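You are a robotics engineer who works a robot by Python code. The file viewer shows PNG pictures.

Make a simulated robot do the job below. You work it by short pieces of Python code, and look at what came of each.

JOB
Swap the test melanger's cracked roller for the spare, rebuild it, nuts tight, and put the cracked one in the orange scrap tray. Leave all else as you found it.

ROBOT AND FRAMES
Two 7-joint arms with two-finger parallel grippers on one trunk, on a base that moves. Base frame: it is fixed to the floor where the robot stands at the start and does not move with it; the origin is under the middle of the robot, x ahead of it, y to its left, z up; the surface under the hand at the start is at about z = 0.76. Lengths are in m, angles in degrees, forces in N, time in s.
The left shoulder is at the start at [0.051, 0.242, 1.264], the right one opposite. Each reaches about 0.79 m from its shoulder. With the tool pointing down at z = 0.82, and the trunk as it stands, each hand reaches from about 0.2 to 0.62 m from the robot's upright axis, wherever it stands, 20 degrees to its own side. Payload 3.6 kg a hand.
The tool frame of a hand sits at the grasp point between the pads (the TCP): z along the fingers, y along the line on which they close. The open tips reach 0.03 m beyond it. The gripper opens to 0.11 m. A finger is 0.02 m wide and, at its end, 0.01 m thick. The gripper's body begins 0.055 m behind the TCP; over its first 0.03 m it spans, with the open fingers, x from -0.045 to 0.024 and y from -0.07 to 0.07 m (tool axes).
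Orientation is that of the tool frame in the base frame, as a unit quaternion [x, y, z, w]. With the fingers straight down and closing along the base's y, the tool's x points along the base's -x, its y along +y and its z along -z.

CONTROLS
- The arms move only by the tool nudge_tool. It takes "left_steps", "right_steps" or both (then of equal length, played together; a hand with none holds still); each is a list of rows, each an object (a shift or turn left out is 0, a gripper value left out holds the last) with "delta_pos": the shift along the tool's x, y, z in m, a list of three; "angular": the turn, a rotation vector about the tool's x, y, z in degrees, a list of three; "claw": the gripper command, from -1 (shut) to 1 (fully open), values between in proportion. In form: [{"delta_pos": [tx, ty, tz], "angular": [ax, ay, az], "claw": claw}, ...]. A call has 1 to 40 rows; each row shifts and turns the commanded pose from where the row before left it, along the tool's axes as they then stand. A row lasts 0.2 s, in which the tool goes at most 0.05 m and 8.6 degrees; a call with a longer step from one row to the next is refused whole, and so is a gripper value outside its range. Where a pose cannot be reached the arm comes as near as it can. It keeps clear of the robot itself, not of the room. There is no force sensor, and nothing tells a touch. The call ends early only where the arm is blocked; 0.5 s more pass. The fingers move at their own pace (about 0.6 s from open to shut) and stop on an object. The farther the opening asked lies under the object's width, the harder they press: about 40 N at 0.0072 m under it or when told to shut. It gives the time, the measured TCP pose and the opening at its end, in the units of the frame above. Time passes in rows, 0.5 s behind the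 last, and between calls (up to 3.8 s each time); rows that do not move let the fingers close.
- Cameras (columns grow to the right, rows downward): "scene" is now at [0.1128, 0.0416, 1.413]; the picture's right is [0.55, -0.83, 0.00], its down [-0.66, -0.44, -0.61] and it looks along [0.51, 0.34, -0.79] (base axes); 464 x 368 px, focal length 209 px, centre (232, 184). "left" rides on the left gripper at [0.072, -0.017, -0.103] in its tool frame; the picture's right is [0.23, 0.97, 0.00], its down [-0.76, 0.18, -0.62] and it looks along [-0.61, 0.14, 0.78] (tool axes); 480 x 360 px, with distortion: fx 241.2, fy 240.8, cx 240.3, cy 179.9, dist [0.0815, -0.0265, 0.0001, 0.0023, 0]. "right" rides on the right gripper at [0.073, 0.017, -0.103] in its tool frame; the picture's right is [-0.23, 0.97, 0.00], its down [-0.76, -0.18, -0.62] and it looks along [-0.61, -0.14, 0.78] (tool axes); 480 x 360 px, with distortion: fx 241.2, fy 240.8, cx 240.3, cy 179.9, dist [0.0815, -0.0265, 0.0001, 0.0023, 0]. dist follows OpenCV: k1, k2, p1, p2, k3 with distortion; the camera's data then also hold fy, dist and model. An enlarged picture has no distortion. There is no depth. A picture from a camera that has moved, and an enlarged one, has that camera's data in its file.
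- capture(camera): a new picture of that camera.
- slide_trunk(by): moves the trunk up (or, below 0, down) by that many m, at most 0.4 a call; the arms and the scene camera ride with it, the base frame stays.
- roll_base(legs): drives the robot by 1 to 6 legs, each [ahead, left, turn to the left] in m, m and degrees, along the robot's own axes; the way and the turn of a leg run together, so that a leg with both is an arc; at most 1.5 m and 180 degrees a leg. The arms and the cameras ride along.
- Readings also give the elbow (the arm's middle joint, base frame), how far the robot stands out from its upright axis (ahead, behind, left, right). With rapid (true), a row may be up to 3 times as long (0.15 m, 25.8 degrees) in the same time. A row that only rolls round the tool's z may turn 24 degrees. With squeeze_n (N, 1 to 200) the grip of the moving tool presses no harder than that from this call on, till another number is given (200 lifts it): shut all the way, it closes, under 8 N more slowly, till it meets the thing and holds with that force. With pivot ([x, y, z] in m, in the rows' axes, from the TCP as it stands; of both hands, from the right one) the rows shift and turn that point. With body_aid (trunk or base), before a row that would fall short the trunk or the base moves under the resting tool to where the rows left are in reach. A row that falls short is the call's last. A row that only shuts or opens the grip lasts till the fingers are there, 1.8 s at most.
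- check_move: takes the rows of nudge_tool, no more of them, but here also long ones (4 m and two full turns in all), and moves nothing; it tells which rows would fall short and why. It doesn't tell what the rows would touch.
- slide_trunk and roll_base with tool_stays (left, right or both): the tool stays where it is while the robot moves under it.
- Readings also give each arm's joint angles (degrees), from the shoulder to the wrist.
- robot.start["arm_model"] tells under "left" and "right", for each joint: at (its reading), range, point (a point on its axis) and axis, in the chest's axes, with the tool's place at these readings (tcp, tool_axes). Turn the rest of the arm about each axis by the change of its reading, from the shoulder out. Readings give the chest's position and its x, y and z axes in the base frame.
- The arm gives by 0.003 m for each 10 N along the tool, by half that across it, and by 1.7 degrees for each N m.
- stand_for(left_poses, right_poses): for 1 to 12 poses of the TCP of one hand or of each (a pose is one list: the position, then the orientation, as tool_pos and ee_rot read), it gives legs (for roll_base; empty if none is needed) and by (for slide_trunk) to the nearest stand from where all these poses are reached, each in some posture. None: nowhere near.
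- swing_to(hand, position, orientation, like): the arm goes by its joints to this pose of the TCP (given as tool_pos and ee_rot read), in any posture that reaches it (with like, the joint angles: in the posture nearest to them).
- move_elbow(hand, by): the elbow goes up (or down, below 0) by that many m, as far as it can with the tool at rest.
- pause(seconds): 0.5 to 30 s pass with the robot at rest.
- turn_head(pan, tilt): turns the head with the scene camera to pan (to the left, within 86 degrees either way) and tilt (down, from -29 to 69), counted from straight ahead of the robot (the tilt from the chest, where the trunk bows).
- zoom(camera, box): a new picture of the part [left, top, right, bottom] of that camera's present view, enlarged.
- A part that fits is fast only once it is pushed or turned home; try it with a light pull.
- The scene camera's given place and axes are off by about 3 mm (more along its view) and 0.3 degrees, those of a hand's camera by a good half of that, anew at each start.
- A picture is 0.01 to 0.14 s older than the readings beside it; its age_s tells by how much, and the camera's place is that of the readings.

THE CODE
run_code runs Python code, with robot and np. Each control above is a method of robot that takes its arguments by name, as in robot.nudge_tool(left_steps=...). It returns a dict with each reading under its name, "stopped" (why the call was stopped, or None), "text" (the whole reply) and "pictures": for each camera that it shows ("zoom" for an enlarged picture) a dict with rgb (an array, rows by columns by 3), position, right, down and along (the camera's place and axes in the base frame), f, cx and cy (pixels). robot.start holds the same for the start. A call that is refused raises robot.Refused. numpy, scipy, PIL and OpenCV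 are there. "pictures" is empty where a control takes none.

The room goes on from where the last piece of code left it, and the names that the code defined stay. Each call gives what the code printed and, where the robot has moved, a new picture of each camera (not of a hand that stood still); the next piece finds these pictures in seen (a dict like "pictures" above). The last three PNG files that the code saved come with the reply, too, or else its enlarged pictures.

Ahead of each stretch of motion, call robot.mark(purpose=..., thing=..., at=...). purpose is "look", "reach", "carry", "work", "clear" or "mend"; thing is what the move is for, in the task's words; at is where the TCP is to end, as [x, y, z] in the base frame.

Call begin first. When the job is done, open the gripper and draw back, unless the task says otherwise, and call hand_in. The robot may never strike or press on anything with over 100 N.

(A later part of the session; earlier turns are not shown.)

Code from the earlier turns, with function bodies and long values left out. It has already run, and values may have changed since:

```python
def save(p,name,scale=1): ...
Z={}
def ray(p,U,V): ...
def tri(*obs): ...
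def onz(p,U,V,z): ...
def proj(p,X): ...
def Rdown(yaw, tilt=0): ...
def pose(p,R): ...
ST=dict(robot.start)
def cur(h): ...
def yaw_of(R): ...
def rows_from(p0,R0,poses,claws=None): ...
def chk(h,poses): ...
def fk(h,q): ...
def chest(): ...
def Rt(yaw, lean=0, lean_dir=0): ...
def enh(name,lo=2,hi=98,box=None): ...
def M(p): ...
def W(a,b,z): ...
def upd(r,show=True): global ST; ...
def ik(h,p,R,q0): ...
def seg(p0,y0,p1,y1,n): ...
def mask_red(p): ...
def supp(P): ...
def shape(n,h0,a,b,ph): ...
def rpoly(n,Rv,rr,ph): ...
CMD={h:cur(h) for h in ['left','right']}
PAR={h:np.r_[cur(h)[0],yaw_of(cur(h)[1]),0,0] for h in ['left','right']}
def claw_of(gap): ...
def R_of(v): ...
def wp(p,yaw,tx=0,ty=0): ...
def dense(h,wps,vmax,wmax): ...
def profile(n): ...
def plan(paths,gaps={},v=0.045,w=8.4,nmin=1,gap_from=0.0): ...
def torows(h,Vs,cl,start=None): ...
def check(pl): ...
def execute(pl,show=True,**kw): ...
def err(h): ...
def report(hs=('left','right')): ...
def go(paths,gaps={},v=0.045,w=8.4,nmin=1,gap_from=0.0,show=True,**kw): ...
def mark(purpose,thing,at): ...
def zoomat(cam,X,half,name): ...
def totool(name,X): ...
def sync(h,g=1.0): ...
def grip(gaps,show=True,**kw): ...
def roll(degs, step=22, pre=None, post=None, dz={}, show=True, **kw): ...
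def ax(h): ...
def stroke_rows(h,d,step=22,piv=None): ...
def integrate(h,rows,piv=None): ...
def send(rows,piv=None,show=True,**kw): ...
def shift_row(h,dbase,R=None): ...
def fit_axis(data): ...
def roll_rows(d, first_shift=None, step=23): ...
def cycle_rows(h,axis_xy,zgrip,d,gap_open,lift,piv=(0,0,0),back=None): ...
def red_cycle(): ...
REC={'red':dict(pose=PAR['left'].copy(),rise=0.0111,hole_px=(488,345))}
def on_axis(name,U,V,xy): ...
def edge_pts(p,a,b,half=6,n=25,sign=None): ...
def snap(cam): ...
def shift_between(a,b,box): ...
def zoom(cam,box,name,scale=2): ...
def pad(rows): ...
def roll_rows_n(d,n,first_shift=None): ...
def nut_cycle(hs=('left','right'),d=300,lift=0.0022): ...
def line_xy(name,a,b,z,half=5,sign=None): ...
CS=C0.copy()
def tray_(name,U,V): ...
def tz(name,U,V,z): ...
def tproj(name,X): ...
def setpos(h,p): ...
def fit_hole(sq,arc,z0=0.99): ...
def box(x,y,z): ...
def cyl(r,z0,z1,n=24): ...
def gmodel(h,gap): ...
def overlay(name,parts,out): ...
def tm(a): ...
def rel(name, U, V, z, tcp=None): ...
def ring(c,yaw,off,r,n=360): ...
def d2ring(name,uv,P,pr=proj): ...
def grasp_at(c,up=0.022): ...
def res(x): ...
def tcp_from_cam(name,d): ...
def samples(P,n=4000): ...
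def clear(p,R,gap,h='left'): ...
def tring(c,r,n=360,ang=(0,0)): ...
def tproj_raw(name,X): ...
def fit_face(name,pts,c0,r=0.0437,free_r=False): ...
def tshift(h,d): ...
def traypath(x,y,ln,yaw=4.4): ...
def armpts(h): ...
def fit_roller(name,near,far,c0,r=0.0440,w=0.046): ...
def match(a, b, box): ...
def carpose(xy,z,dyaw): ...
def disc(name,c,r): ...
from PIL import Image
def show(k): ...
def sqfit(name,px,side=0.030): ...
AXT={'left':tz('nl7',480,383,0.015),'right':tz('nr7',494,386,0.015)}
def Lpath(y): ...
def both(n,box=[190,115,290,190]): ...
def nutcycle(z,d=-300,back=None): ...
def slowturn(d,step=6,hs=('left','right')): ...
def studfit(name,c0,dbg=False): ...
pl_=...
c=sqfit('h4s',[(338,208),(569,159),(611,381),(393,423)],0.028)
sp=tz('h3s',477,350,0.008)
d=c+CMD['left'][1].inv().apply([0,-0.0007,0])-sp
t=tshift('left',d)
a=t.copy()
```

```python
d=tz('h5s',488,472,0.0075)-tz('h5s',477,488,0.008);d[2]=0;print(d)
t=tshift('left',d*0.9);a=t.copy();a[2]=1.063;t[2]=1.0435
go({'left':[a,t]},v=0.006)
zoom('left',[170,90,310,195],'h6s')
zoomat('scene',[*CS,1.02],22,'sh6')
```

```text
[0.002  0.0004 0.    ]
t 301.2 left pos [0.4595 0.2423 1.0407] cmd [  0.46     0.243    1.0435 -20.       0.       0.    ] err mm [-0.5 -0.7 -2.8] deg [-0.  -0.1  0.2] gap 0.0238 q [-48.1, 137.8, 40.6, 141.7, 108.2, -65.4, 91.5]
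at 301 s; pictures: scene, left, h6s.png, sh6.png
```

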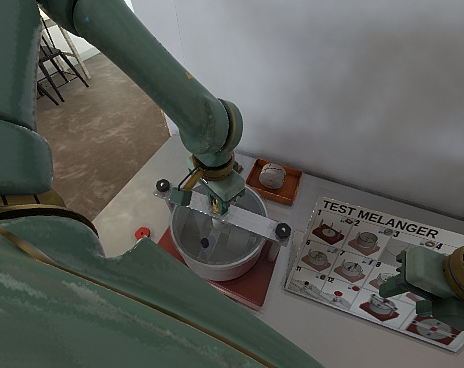

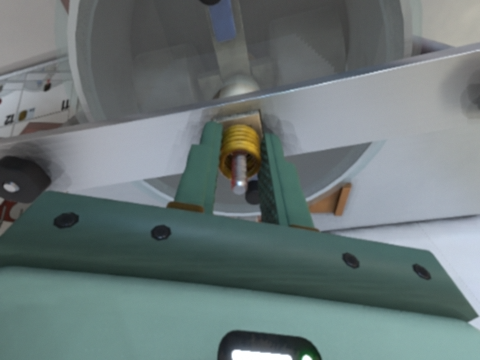

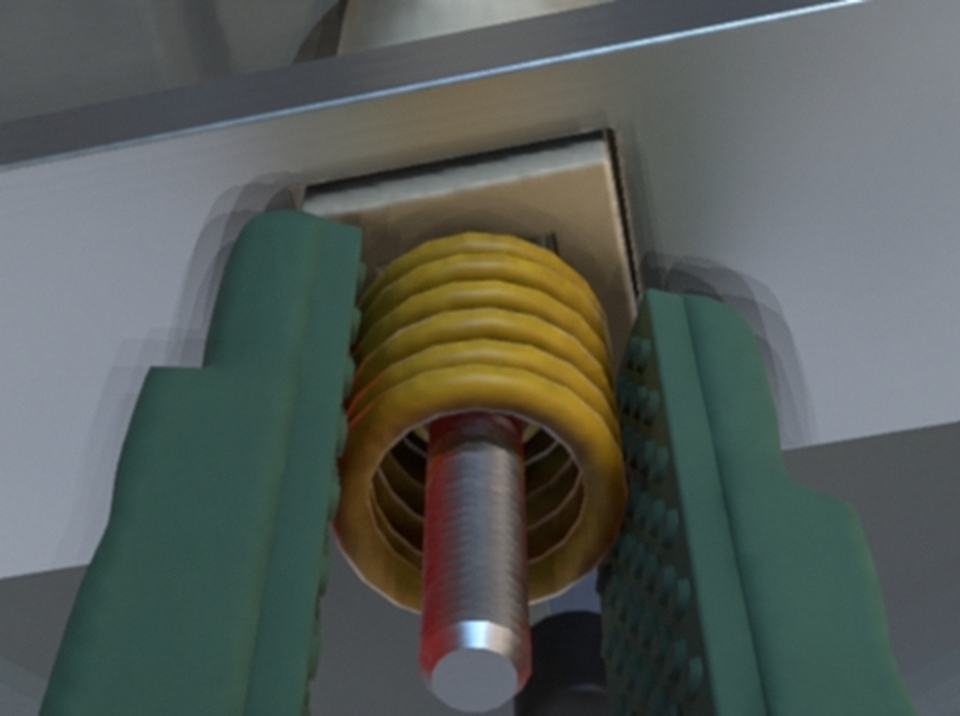

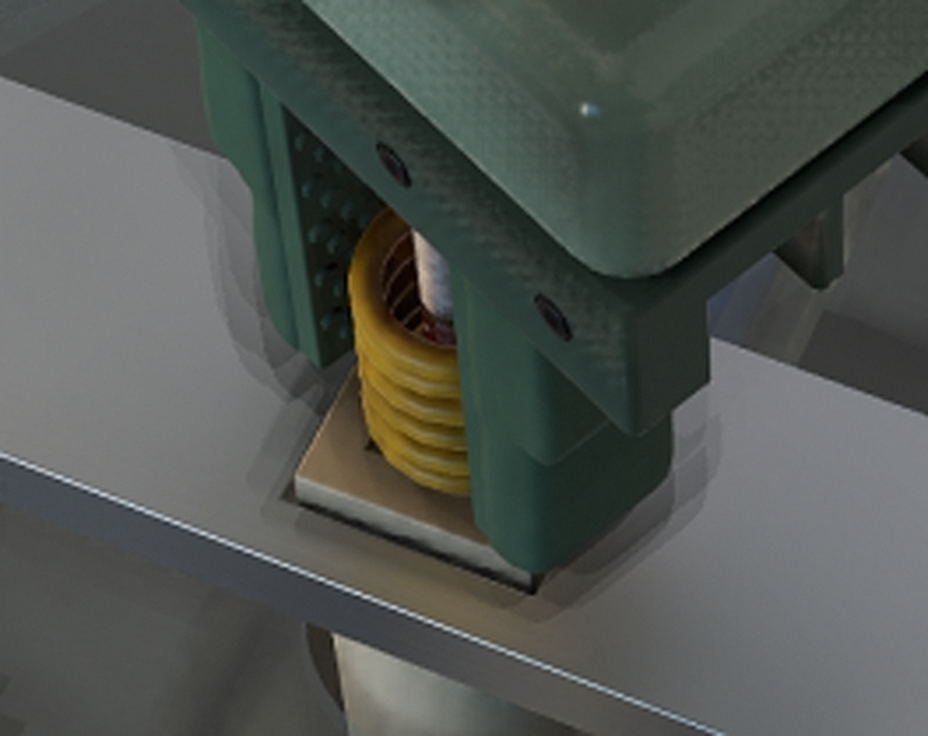

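```python
pl_=[wp((0.46,0.243,1.10),-20),wp((0.468,0.30,1.105),-12),wp((0.462,0.45,1.085),8),wp((0.41,0.505,0.98),26),wp((0.3745,0.4955,0.88),32),wp((0.3745,0.4955,0.845),32)]
t=check(plan({'left':pl_}));print(t)
assert 'short' not in t
mark('clear','spring',[0.46,0.243,1.10])
grip({'left':0.045},squeeze_n=200)
mark('reach','red knob',[0.3745,0.4955,0.798])
go({'left':pl_},{'left':0.062},v=0.045,gap_from=0.35)
zoom('left',[170,60,310,165],'i1')
zoomat('scene',[*CS,1.02],22,'si1')
print(REC['red'])
for k in ('k0','k8','k9'): print(k,Z[k]['tool'][0],Z[k]['f'],Z[k]['cx'],Z[k]['cy'])
```

```text
every row is in reach
t 302.1 left pos [0.4608 0.2439 1.0405] cmd [  0.46     0.243    1.0435 -20.       0.       0.    ] err mm [ 0.8  0.9 -3. ] deg [0.  0.  0.2] gap 0.045 q [-48.3, 137.8, 40.6, 141.5, 108.2, -65.4, 91.3]
t 305.5 left pos [0.3736 0.4973 0.8423] cmd [ 0.3745  0.4955  0.845  32.      0.      0.    ] err mm [-0.9  1.8 -2.7] deg [ 0.1  0.  -0.1] gap 0.0618 q [-27.3, 16.8, 33.6, 123.5, 74.8, -125.9, 65.6]
{'pose': array([ 0.4594    ,  0.2428    ,  1.08440729, 32.        ,  0.        ,  0.        ]), 'rise': 0.0111, 'hole_px': (488, 345), 'table': array([ 0.375 ,  0.495 ,  0.7962, 32.    ,  0.    ,  0.    ])}
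k0 [0.459  0.2447 1.0732] 1156.2 241.6 309.7
k8 [0.3741 0.4953 0.7983] 583.9 241.3 285.5
k9 [0.3748 0.4959 0.7959] 1156.2 241.6 309.7
at 306 s; pictures: scene, left, i1.png, si1.png
```

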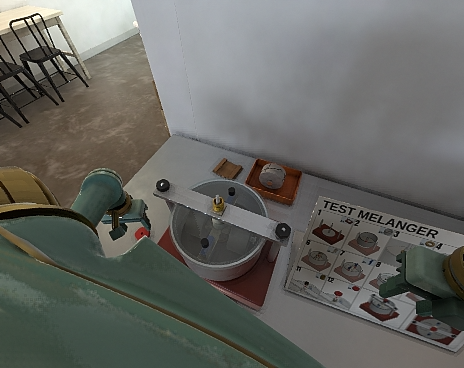

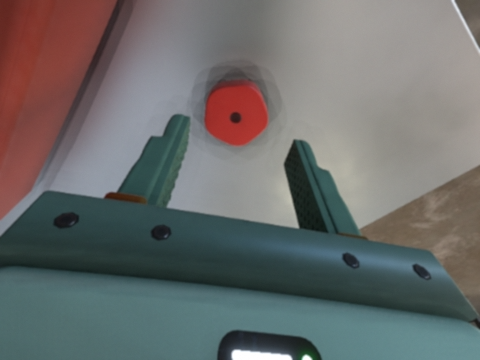

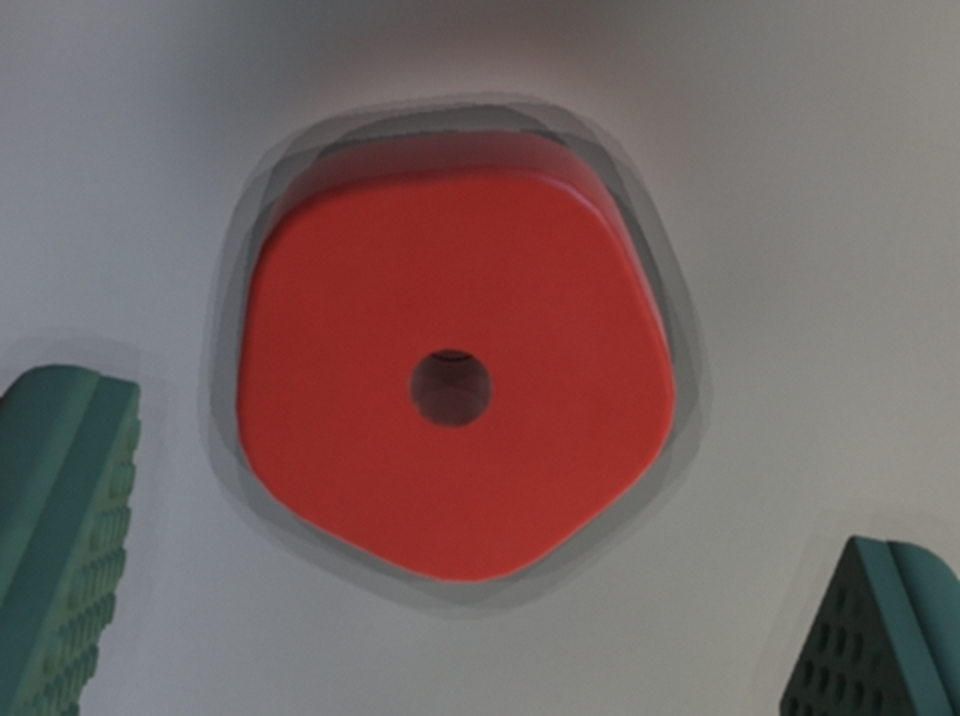

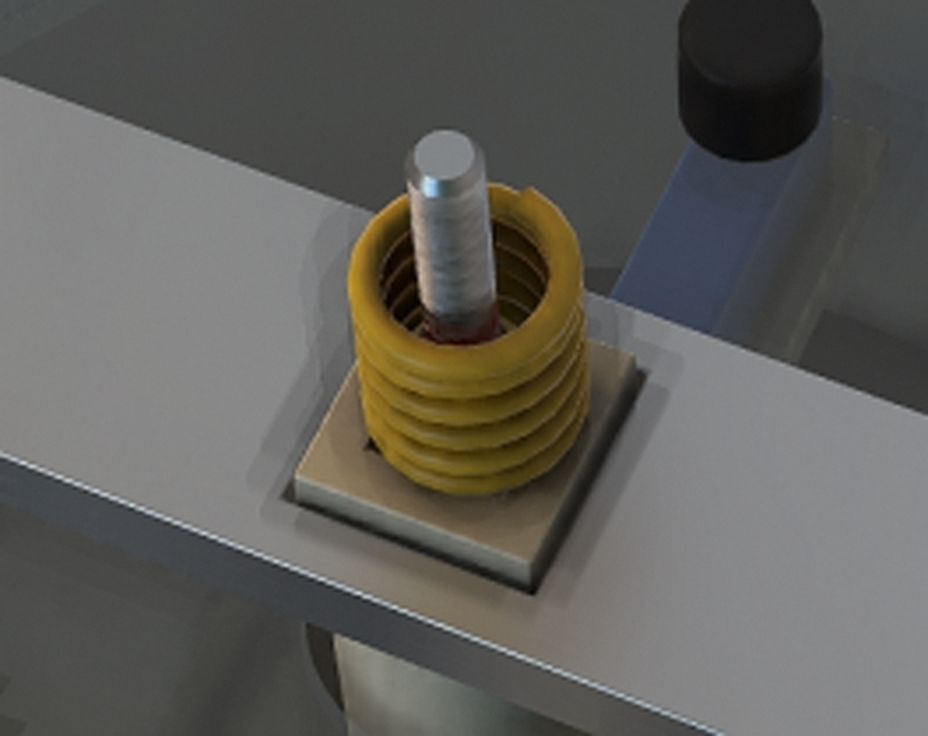

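```python
d=tz('i1',451,388,0.061)-AXT['left'];print(d);d[2]=0
t=tshift('left',d);t[2]=0.7985;a=t.copy();a[2]=0.82
go({'left':[a,t]},v=0.018)
zoom('left',[190,115,290,190],'i2');show('k9');show('k0')
```

```text
[ 0.0015 -0.0036  0.046 ]
t 306.7 left pos [0.3733 0.4937 0.7951] cmd [ 0.3751  0.4917  0.7985 32.      0.      0.    ] err mm [-1.8  2.  -3.4] deg [ 0.2  0.1 -0.1] gap 0.0618 q [-25.8, 13.3, 30.5, 116.2, 63.3, -114.8, 55.8]
at 307 s; pictures: scene, left, i2.png, k9_v.png, k0_v.png
```

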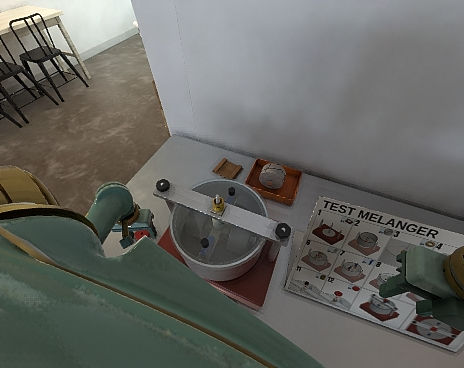

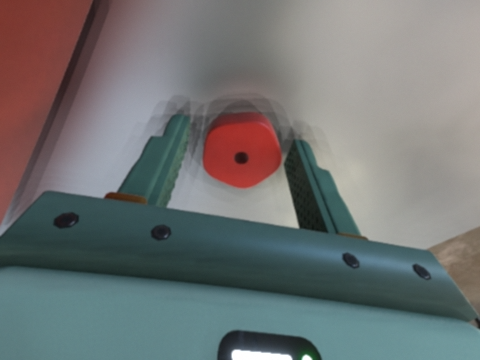

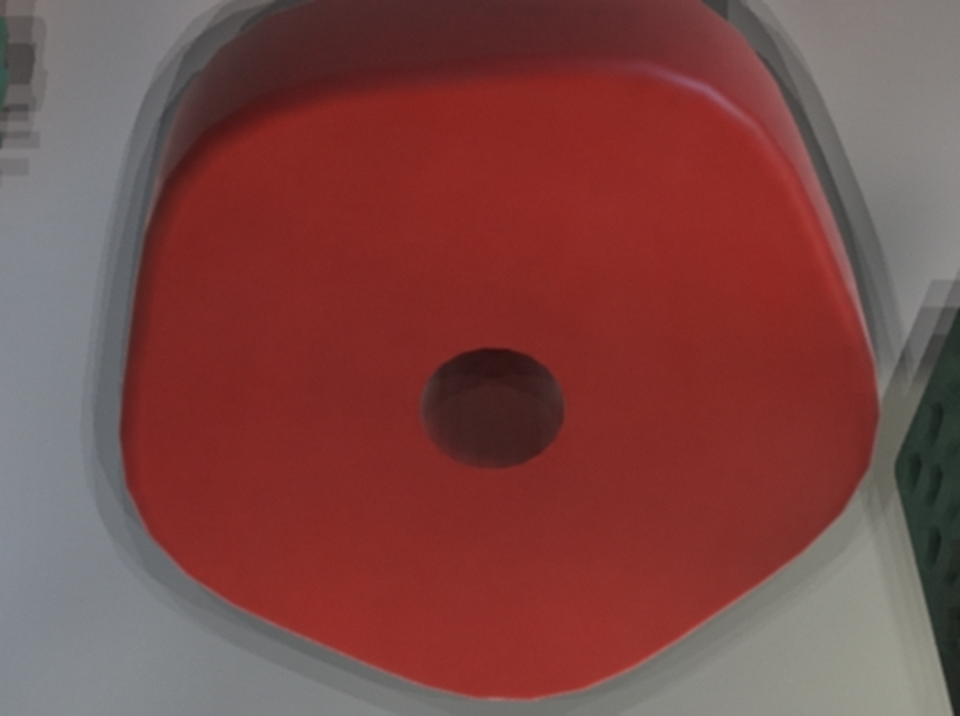

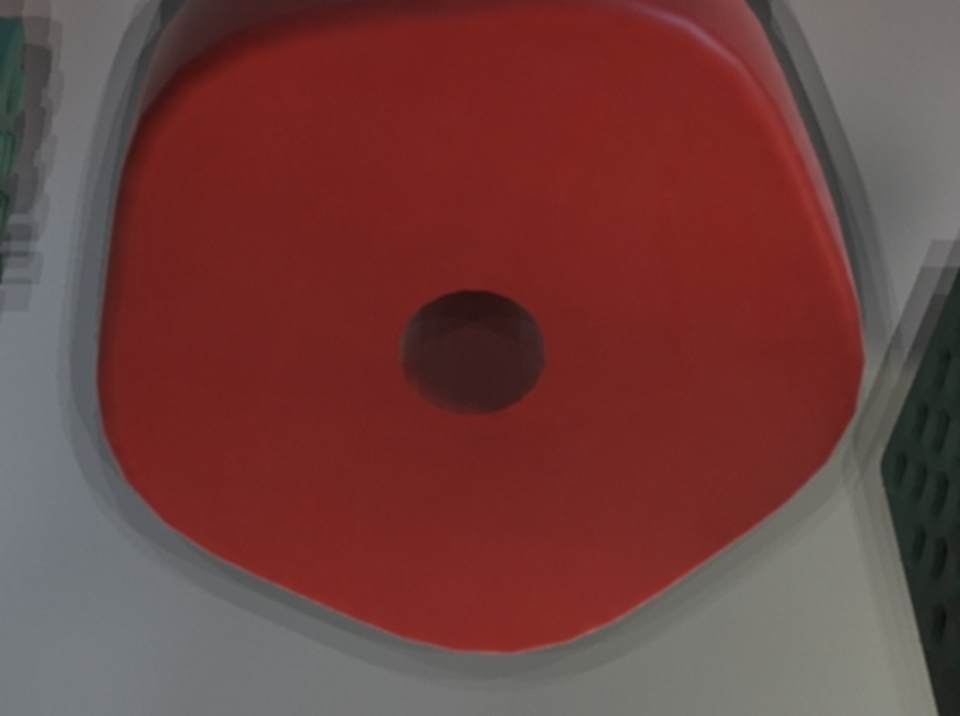

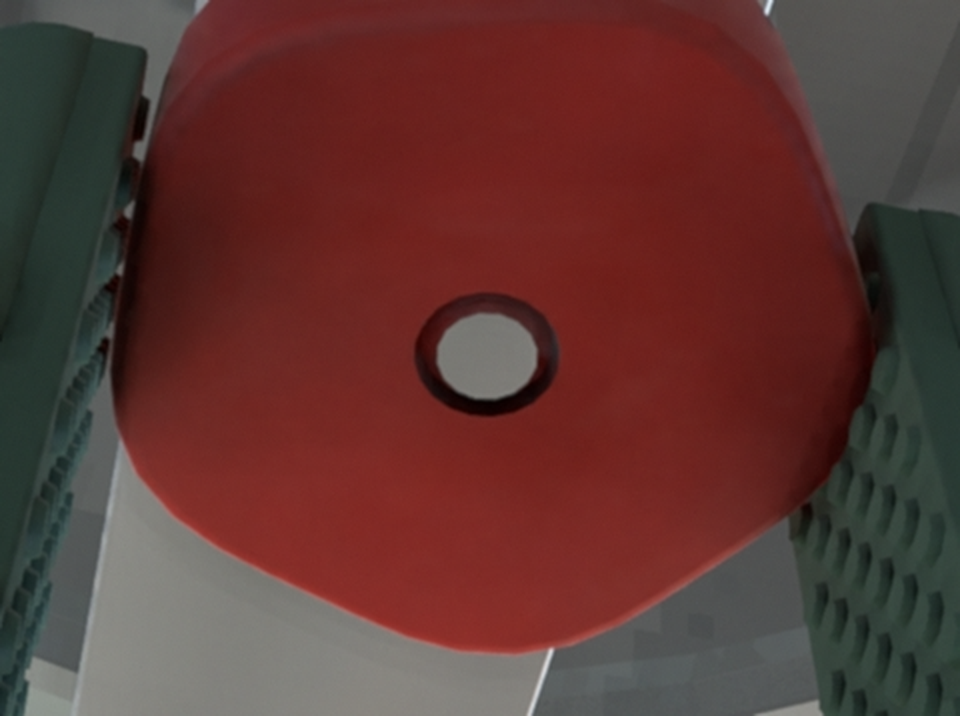

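```python
d=tz('i2',493,407,0.0148)-AXT['left'];print(d);d[2]=0
go({'left':[tshift('left',d*0.9)]},v=0.01)
grip({'left':0.0})
zoom('left',[190,115,290,190],'i3')
def Kpath(y): return [wp((0.375,0.494,0.87),32),wp((0.41,0.505,0.98),32),wp((0.462,0.45,1.09),32),wp((0.468,0.29,1.122),y),wp((0.4594,0.2428,1.114),y),wp((0.4594,0.2428,1.106),y)]
for y in (32,45):
    print(check(plan({'left':Kpath(y)+[wp((0.4594,0.2428,1.078),y),wp((0.4594,0.2428,1.077),y-324)]})))
```

```text
[-0.0014  0.0011 -0.0002]
t 307.3 left pos [0.3738 0.4941 0.7959] cmd [ 0.3757  0.4932  0.7985 32.      0.      0.    ] err mm [-1.9  0.9 -2.6] deg [ 0.1  0.  -0.1] gap 0.0618 q [-25.7, 13.5, 30.7, 115.9, 63.5, -114.7, 55.7]
t 308.3 left pos [0.374  0.4938 0.7961] cmd [ 0.3757  0.4932  0.7985 32.      0.      0.    ] err mm [-1.7  0.6 -2.4] deg [ 0.2  0.1 -0.1] gap 0.0447 q [-25.7, 13.5, 30.7, 116.1, 63.6, -114.9, 55.8]
every row is in reach
every row is in reach
at 308 s; pictures: scene, left, i3.png
```

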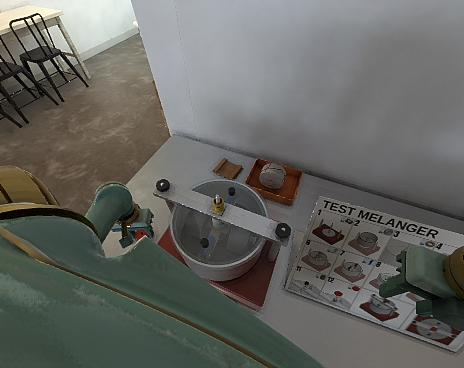

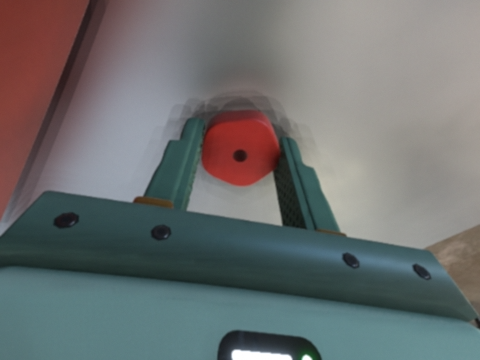

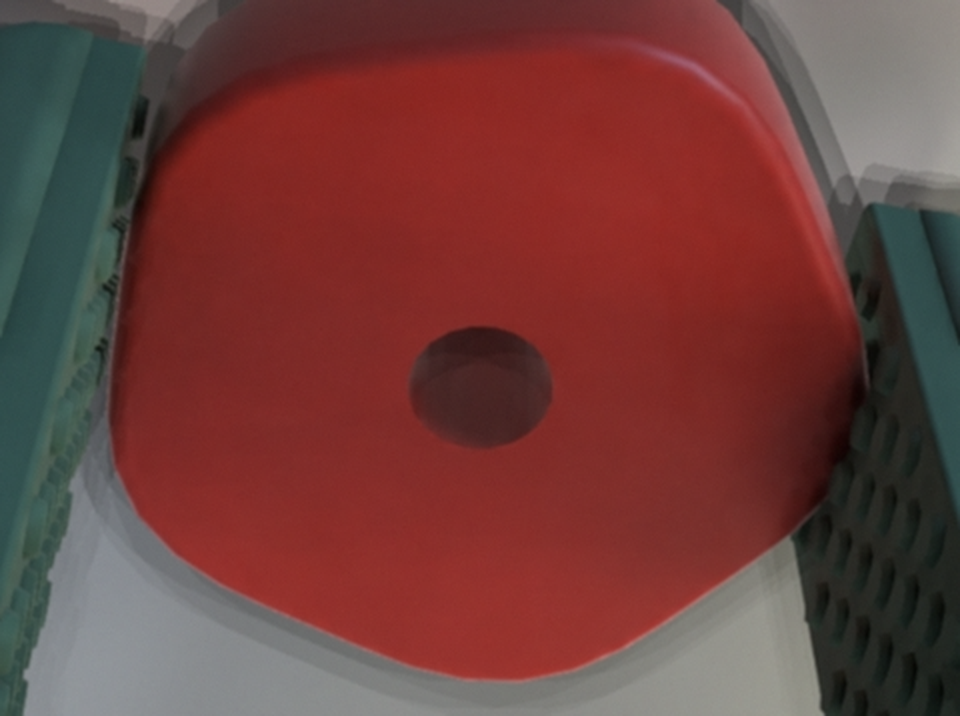

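```python
mark('carry','red knob',[0.4594,0.2428,1.078])
go({'left':Kpath(32)},v=0.045)
zoom('left',[170,60,310,165],'i4')
zoomat('scene',[*CS,1.06],25,'si4')
```

```text
t 311.5 left pos [0.4582 0.2449 1.1037] cmd [ 0.4594  0.2428  1.106  32.      0.      0.    ] err mm [-1.2  2.1 -2.3] deg [ 0.2  0.1 -0.1] gap 0.0447 q [-44.0, 130.8, 53.0, 142.0, 126.9, -80.9, 142.5]
at 312 s; pictures: scene, left, i4.png, si4.png
```

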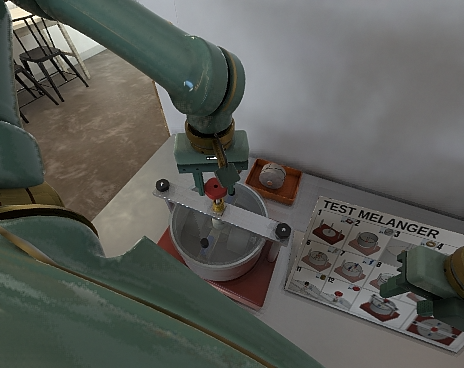

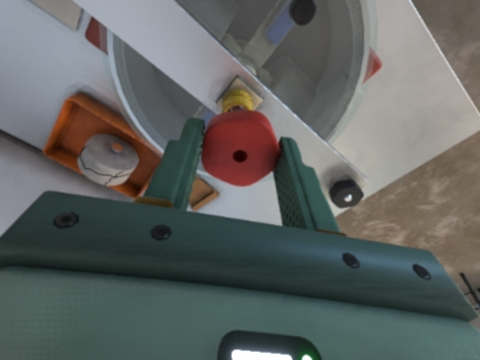

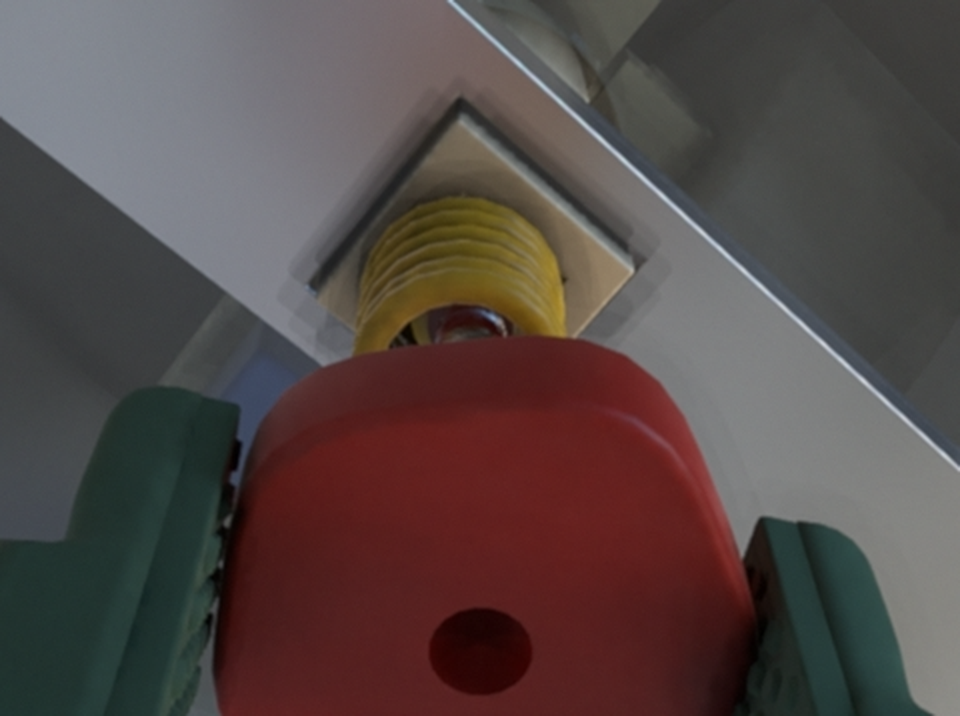

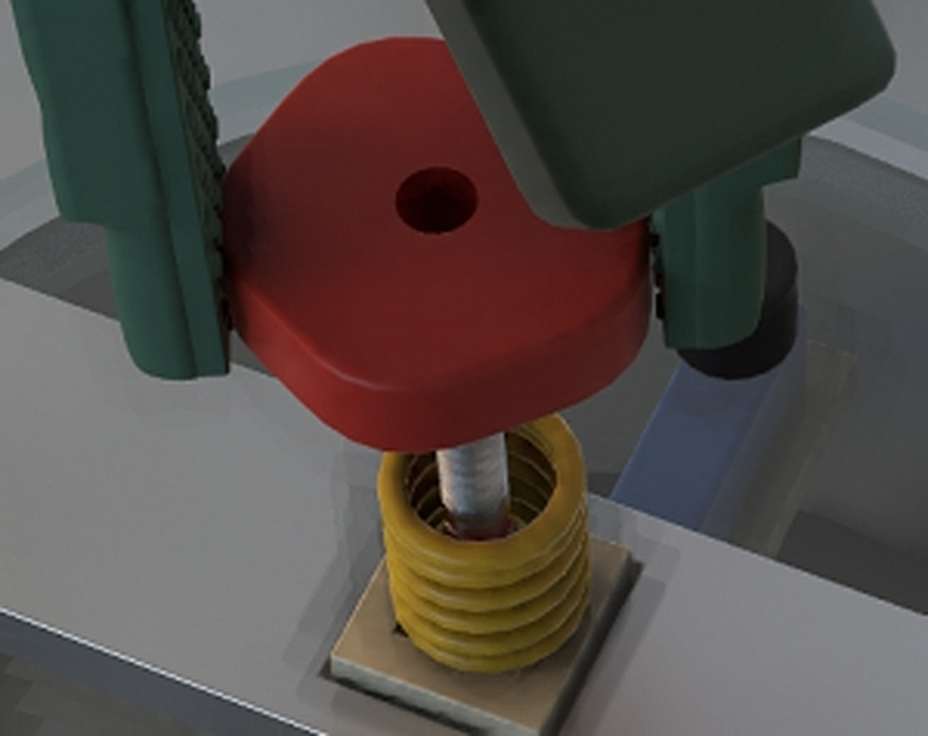

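```python
z=cur('left')[0][2]-0.0152
A_=onz('si4',436,200,z);B_=onz('si1',445,157,1.057);d=B_-A_;d[2]=0
print('scene',A_.round(4),B_.round(4),d.round(4),'tool',CMD['left'][1].inv().apply(d).round(4))
def sq3(name,a,b,c):
    # a and c opposite corners, b between
    zs=np.arange(0.0,0.13,0.0002)
    f=lambda z:(np.linalg.norm(tz(name,*a,z)-tz(name,*b,z))+np.linalg.norm(tz(name,*c,z)-tz(name,*b,z)))/2
    z=zs[np.argmin([abs(f(z)-0.028) for z in zs])];z2=Z[name]['tool'][0][2]-1.005
    return z,z2,(tz(name,*a,z)+tz(name,*c,z))/2,(tz(name,*a,z2)+tz(name,*c,z2))/2
r5=sq3('h5s',(330,100),(604,42),(647,297));print(r5)
st5=tz('h5s',488,472,r5[0]-0.052);print('stud',st5, 'stud-square base',Z['h5s']['tool'][1].apply(st5-r5[2]).round(4))
r4=sq3('i4',(317,297),(462,113),(634,270));print(r4)
off=Z['h5s']['tool'][1].apply(st5-r5[2]);off[2]=0
print('hand: stud - bore',(r4[2]+CMD['left'][1].inv().apply(off)-tz('i3',481,387,0.0152)).round(4),(r4[3]+CMD['left'][1].inv().apply(off)-tz('i3',481,387,0.0152)).round(4))
```

```text
scene [0.4602 0.2451 1.0885] [0.4605 0.2439 1.057 ] [ 0.0003 -0.0012  0.    ] tool [ 0.0004 -0.0012  0.    ]
(np.float64(0.059000000000000004), np.float64(0.05860000000000021), array([0.0022 , 0.00125, 0.059  ]), array([0.00235, 0.0012 , 0.0586 ]))
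stud [0.0031 0.0002 0.007 ] stud-square base [-0.0013 -0.0006  0.052 ]
(np.float64(0.09820000000000001), np.float64(0.09870000000000001), array([-0.00035, -0.0005 ,  0.0982 ]), array([-0.00055, -0.00045,  0.0987 ]))
hand: stud - bore [ 0.0008 -0.0006  0.083 ] [ 0.0006 -0.0005  0.0835]
at 312 s; pictures: none, as the robot has not moved
```

```python
t=tshift('left',[0.0005,-0.0009,0]);t[2]=1.0995;t[3]=40
go({'left':[t]},v=0.006,w=4)
zoom('left',[170,60,310,165],'i5')
zoomat('scene',[*CS,1.06],25,'si5')
```

```text
t 312.4 left pos [0.4593 0.2428 1.0969] cmd [ 0.4595  0.2418  1.0995 40.      0.      0.    ] err mm [-0.2  1.  -2.6] deg [ 0.1  0.1 -0.2] gap 0.0447 q [-43.6, 132.2, 50.9, 142.0, 124.9, -78.1, 149.9]
at 312 s; pictures: scene, left, i5.png, si5.png
```

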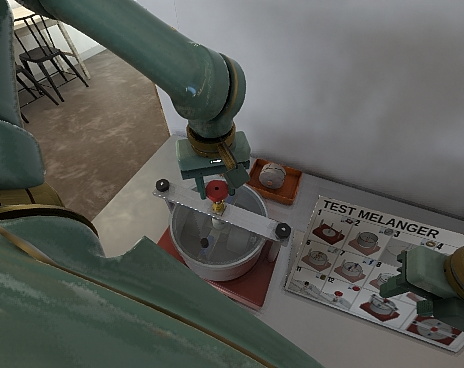

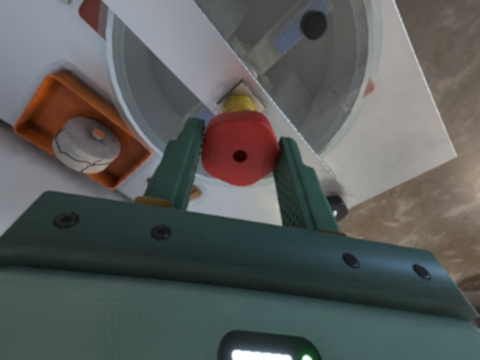

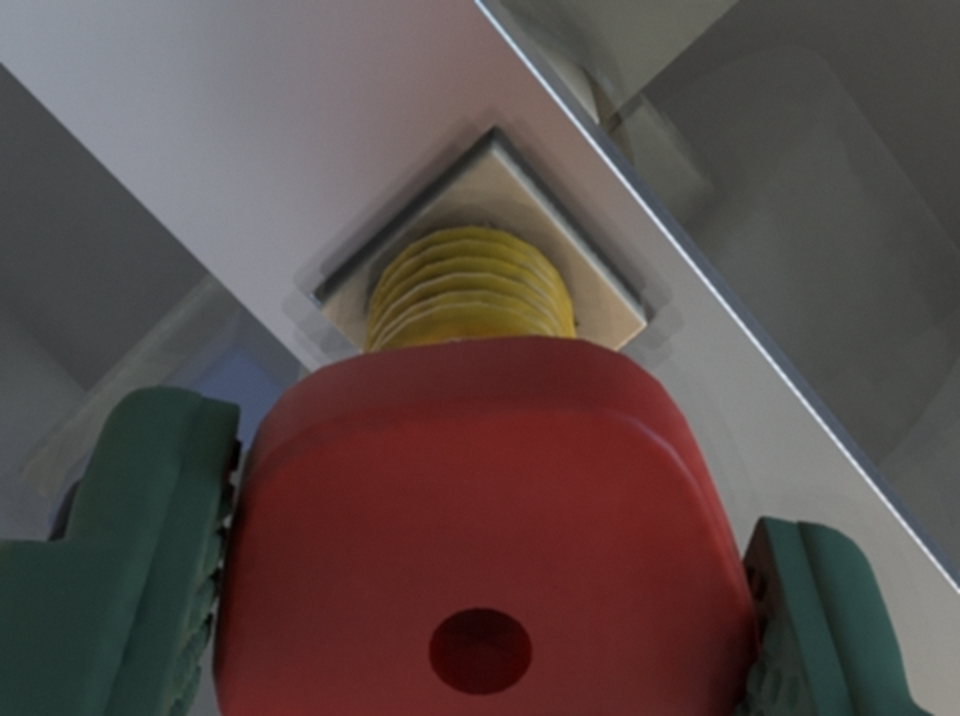

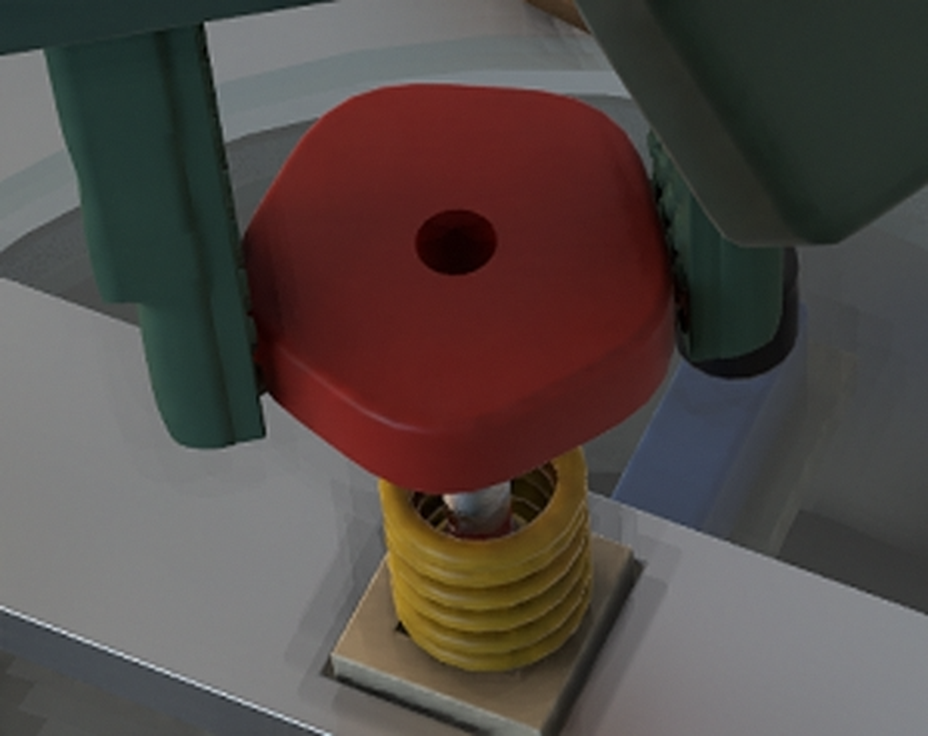

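```python
z=cur('left')[0][2]-0.0152
A_=onz('si5',456,242,z);d1=B_-A_;d1[2]=0;d1=CMD['left'][1].inv().apply(d1)
r4=sq3('i5',(321,309),(495,143),(648,323))
d2=r4[3]+CMD['left'][1].inv().apply(off)-tz('i3',481,387,0.0152);d2[2]=0
print(d1.round(4),d2.round(4),r4[:2])
d=(d1+d2)/2
assert np.linalg.norm(d)<0.002
t=tshift('left',d);a=t.copy();a[2]=1.0985;t[2]=1.085
go({'left':[a,t]},v=0.003)
zoom('left',[190,115,290,190],'i6')
```

```text
[-0.0002  0.0004  0.    ] [-0.0005  0.0012  0.    ] (np.float64(0.0906), np.float64(0.09190000000000009))
t 313.9 left pos [0.4581 0.243  1.0833] cmd [ 0.4592  0.2426  1.085  40.      0.      0.    ] err mm [-1.1  0.4 -1.7] deg [ 0.1  0.  -0.1] gap 0.0447 q [-46.9, 131.7, 50.8, 142.2, 121.1, -77.8, 151.0]
at 314 s; pictures: scene, left, i6.png
```

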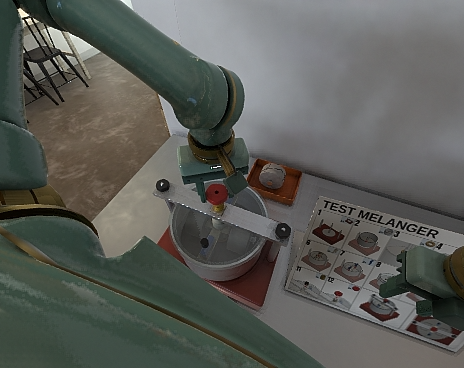

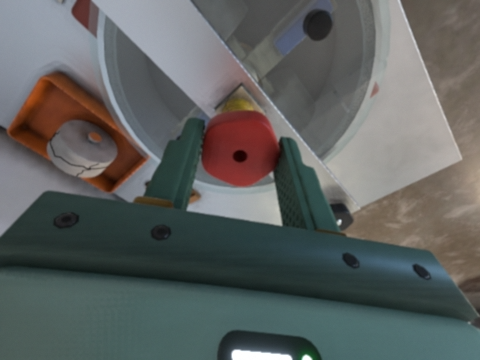

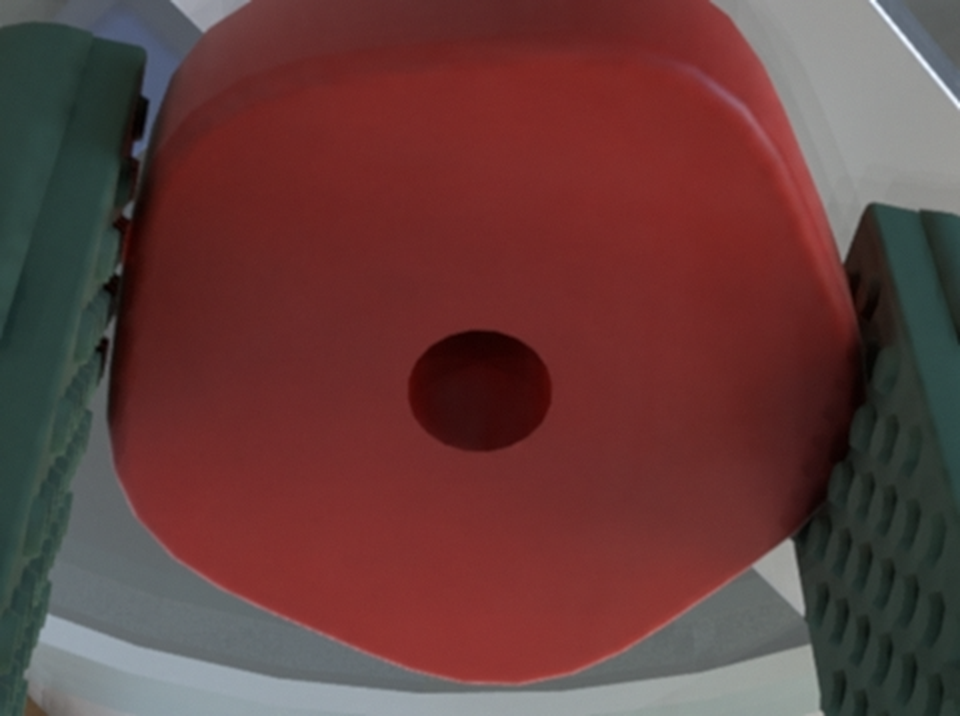

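```python
t=PAR['left'].copy();t[2]=1.0768;t[0]+=0.0004
go({'left':[t]},v=0.004)
zoom('left',[190,115,290,190],'i7')
print(np.round(studfit('k0',(487,356)),2))
for k in ['k1','k2','k3','k4','k5','k6','k7']:
    if k in Z: print(k,Z[k]['tool'][0],Z[k]['f'])
ks=[k for k in ['k0','k1','k2','k3','k4','k5','k6','k7'] if k in Z and Z[k]['f']>1100]
a=np.hstack([Z[k]['rgb'][110:270,160:320] for k in ks]).astype(float);print(ks)
Image.fromarray((255*(a/255)**0.7).astype(np.uint8)).resize((a.shape[1]*2,a.shape[0]*2),Image.LANCZOS).save('hist.png')
```

```text
t 314.8 left pos [0.4594 0.2423 1.0777] cmd [ 0.4596  0.2426  1.0768 40.      0.      0.    ] err mm [-0.2 -0.3  0.9] deg [ 0.2  0.2 -0.1] gap 0.0447 q [-48.0, 132.1, 50.1, 142.2, 119.1, -76.9, 151.5]
[486.15 398.78  50.48 415.28  16.5    4.28  62.53]
k1 [0.4581 0.2408 1.0742] 1156.2
k2 [0.4618 0.2437 1.0734] 1156.2
k3 [0.4599 0.2421 1.0762] 1156.2
k4 [0.4609 0.2445 1.0772] 1156.2
k5 [0.4605 0.2442 1.0773] 1156.2
k6 [0.4609 0.2437 1.081 ] 1156.2
k7 [0.4603 0.2436 1.0861] 1156.2
['k0', 'k1', 'k2', 'k3', 'k4', 'k5', 'k6', 'k7']
at 315 s; pictures: scene, left, i7.png
```

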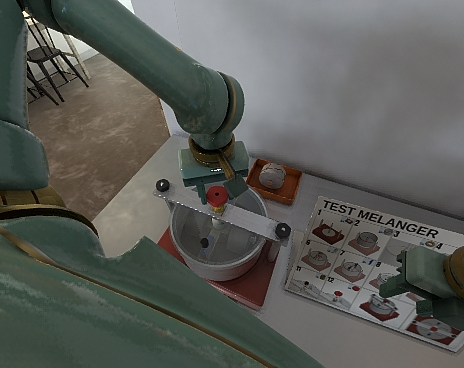

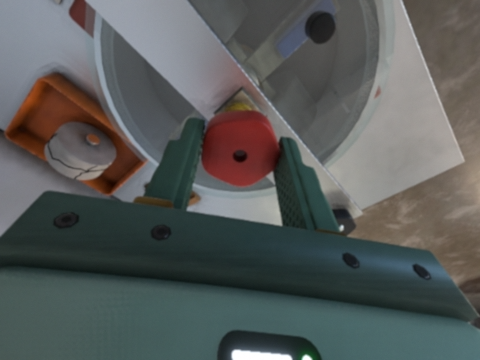

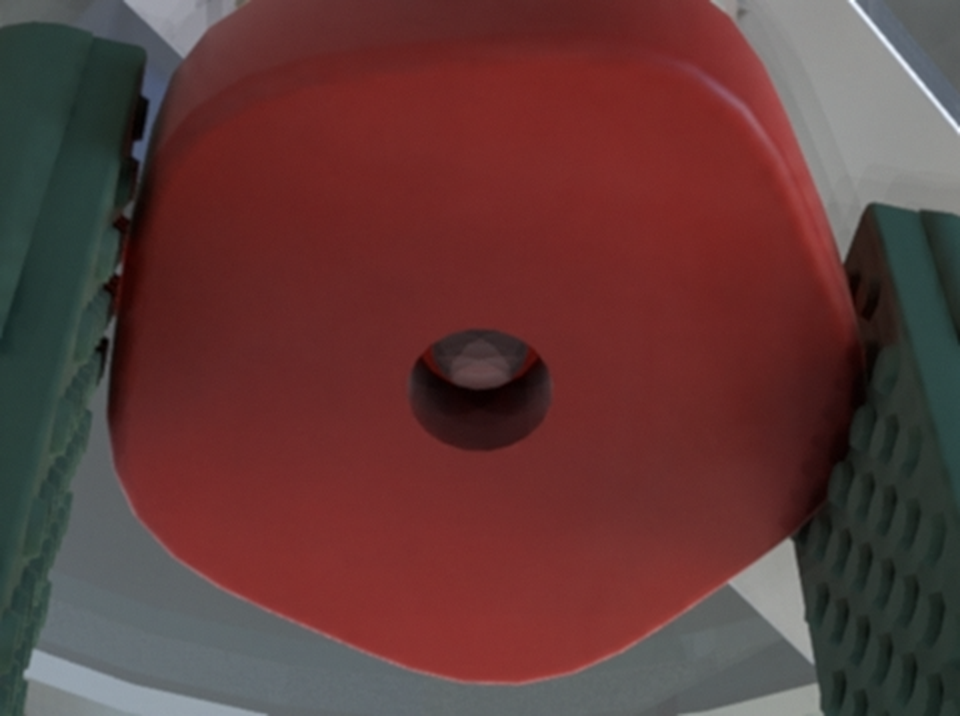

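```python
print(np.round(studfit('i7',(480,347)),2))
mark('work','red knob',[0.4594,0.2428,1.073])
send({'left':roll_rows(-324,[0,0,0.0003])})
TK=324
zoom('left',[190,115,290,190],'i8')
```

```text
[478.65 388.3   55.01 449.9   61.6    4.56  59.89]
t 318.4 left pos [0.4592 0.2424 1.076 ] cmd [   0.4596    0.2426    1.0765 -284.        0.        0.    ] err mm [-0.4 -0.2 -0.5] deg [0.  0.2 0.2] gap 0.0447 q [-53.8, 129.4, 55.8, 142.1, 119.1, -82.1, -169.9]
at 318 s; pictures: scene, left, i8.png
```

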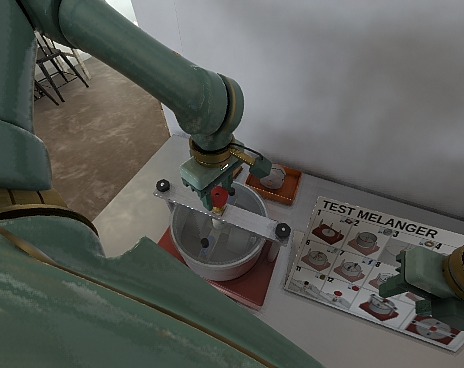

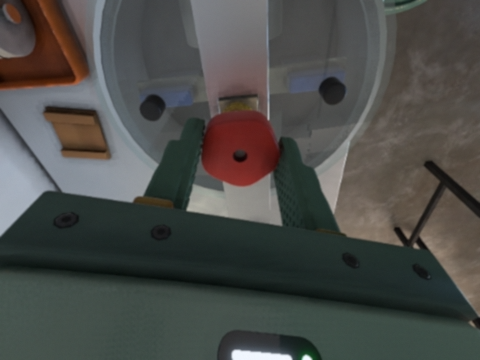

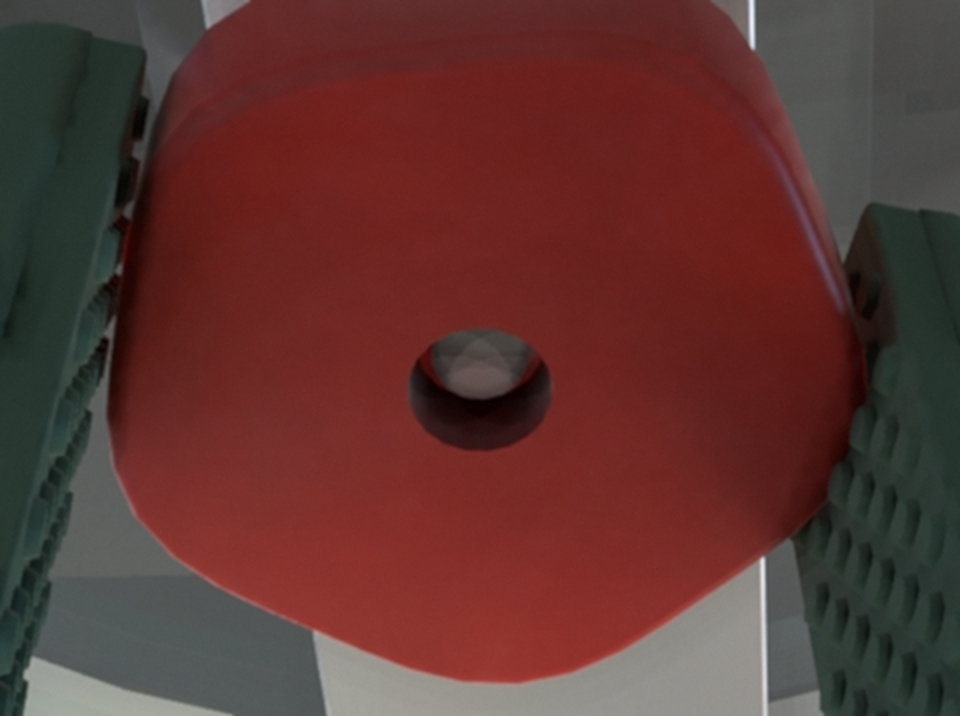

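```python
KAX=np.array([0.4596,0.2426])
def knobcycle(z,d=-324,back=None):
    global TK
    r=send({'left':cycle_rows('left',KAX,z,d,0.06,d/360*0.00125,back=back)});TK-=d;print(TK);return r
print(len(cycle_rows('left',KAX,1.077,-324,0.06,-0.001)))
r=knobcycle(1.0775)
zoom('left',[190,115,290,190],'i9')
```

```text
34
t 326.4 left pos [0.4593 0.2432 1.0738] cmd [   0.4596    0.2426    1.0764 -284.        0.        0.    ] err mm [-0.3  0.6 -2.6] deg [0.  0.2 0.4] gap 0.0446 q [-55.8, 128.6, 58.1, 142.2, 119.4, -84.3, -168.6]
648
at 326 s; pictures: scene, i9.png
```

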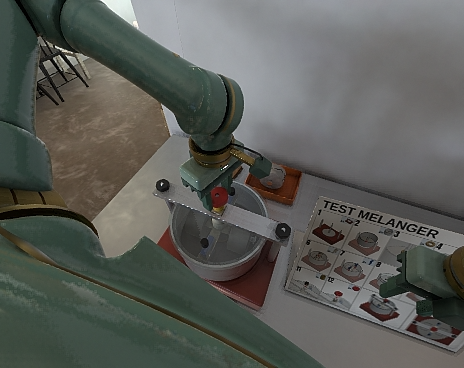

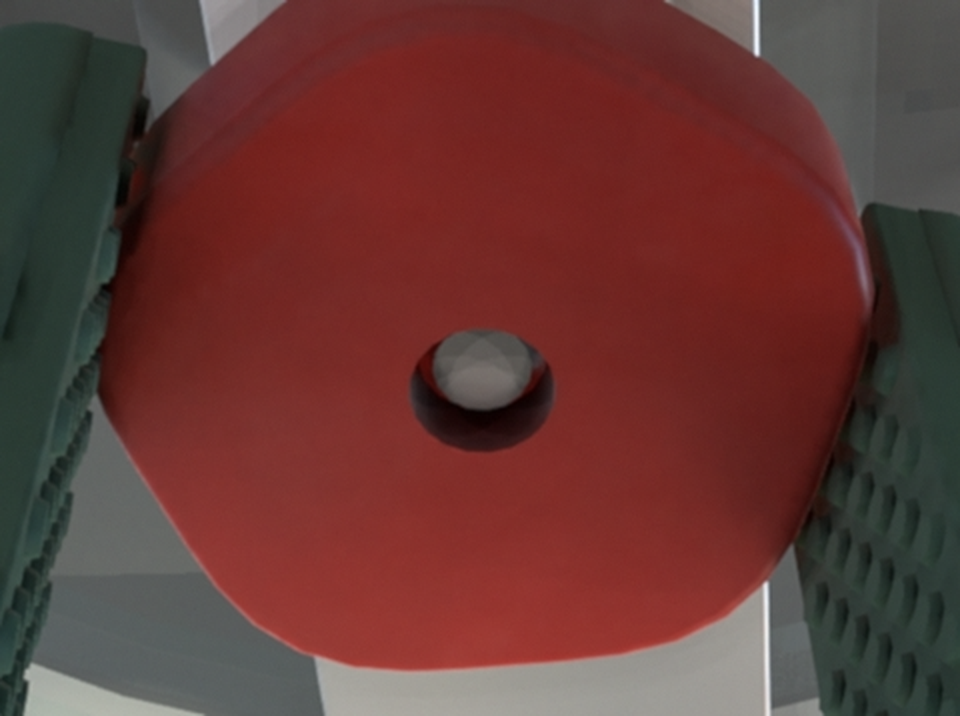

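```python
r=knobcycle(1.0764)
if not r['stopped']: r=knobcycle(1.0753)
zoom('left',[190,115,290,190],'i10')
```

```text
t 334.6 left pos [0.4595 0.2445 1.0735] cmd [   0.4596    0.2426    1.0753 -284.        0.        0.    ] err mm [-0.1  1.9 -1.8] deg [ 0. -0.  0.] gap 0.0446 q [-56.0, 128.5, 58.0, 142.3, 118.9, -84.3, -168.7]
972
t 342.6 left pos [0.4583 0.2445 1.0712] cmd [   0.4596    0.2426    1.0742 -284.        0.        0.    ] err mm [-1.3  1.9 -3. ] deg [-0.2  0.   0.2] gap 0.0446 q [-54.2, 129.3, 55.5, 142.4, 117.9, -81.8, -169.4]
1296
at 343 s; pictures: scene, i10.png
```

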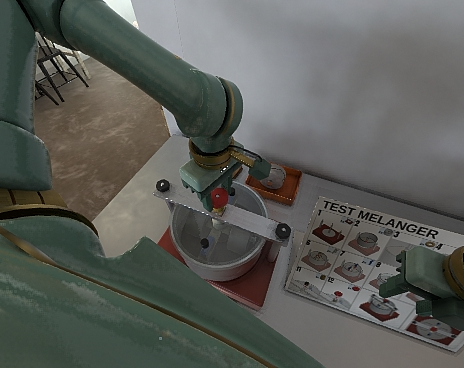

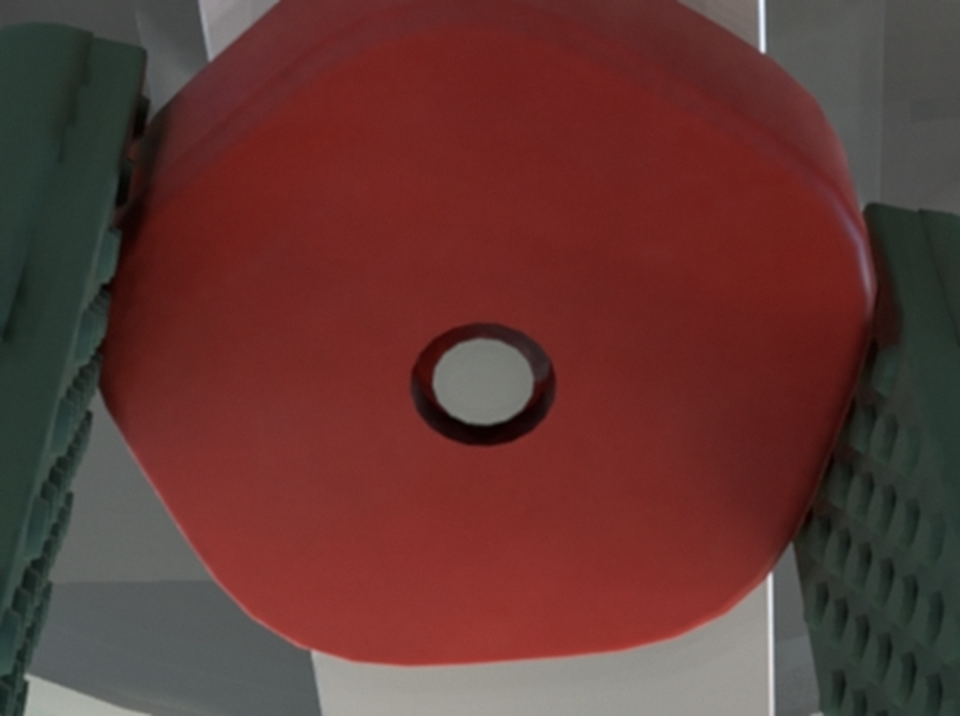

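```python
print(np.round(studfit('i10',(483,381)),2))
r=knobcycle(1.0743,d=-140,back=216)
zoom('left',[190,115,290,190],'i11')
```

```text
[482.28 423.94  50.49 444.94  21.     5.21  70.31]
t 348.0 left pos [0.4597 0.243  1.0731] cmd [   0.4596    0.2426    1.0738 -208.        0.        0.    ] err mm [ 0.1  0.4 -0.7] deg [ 0.3 -0.1  0.3] gap 0.0446 q [-52.2, 130.9, 53.3, 142.2, 117.8, -79.9, -93.7]
1436
at 348 s; pictures: scene, left, i11.png
```

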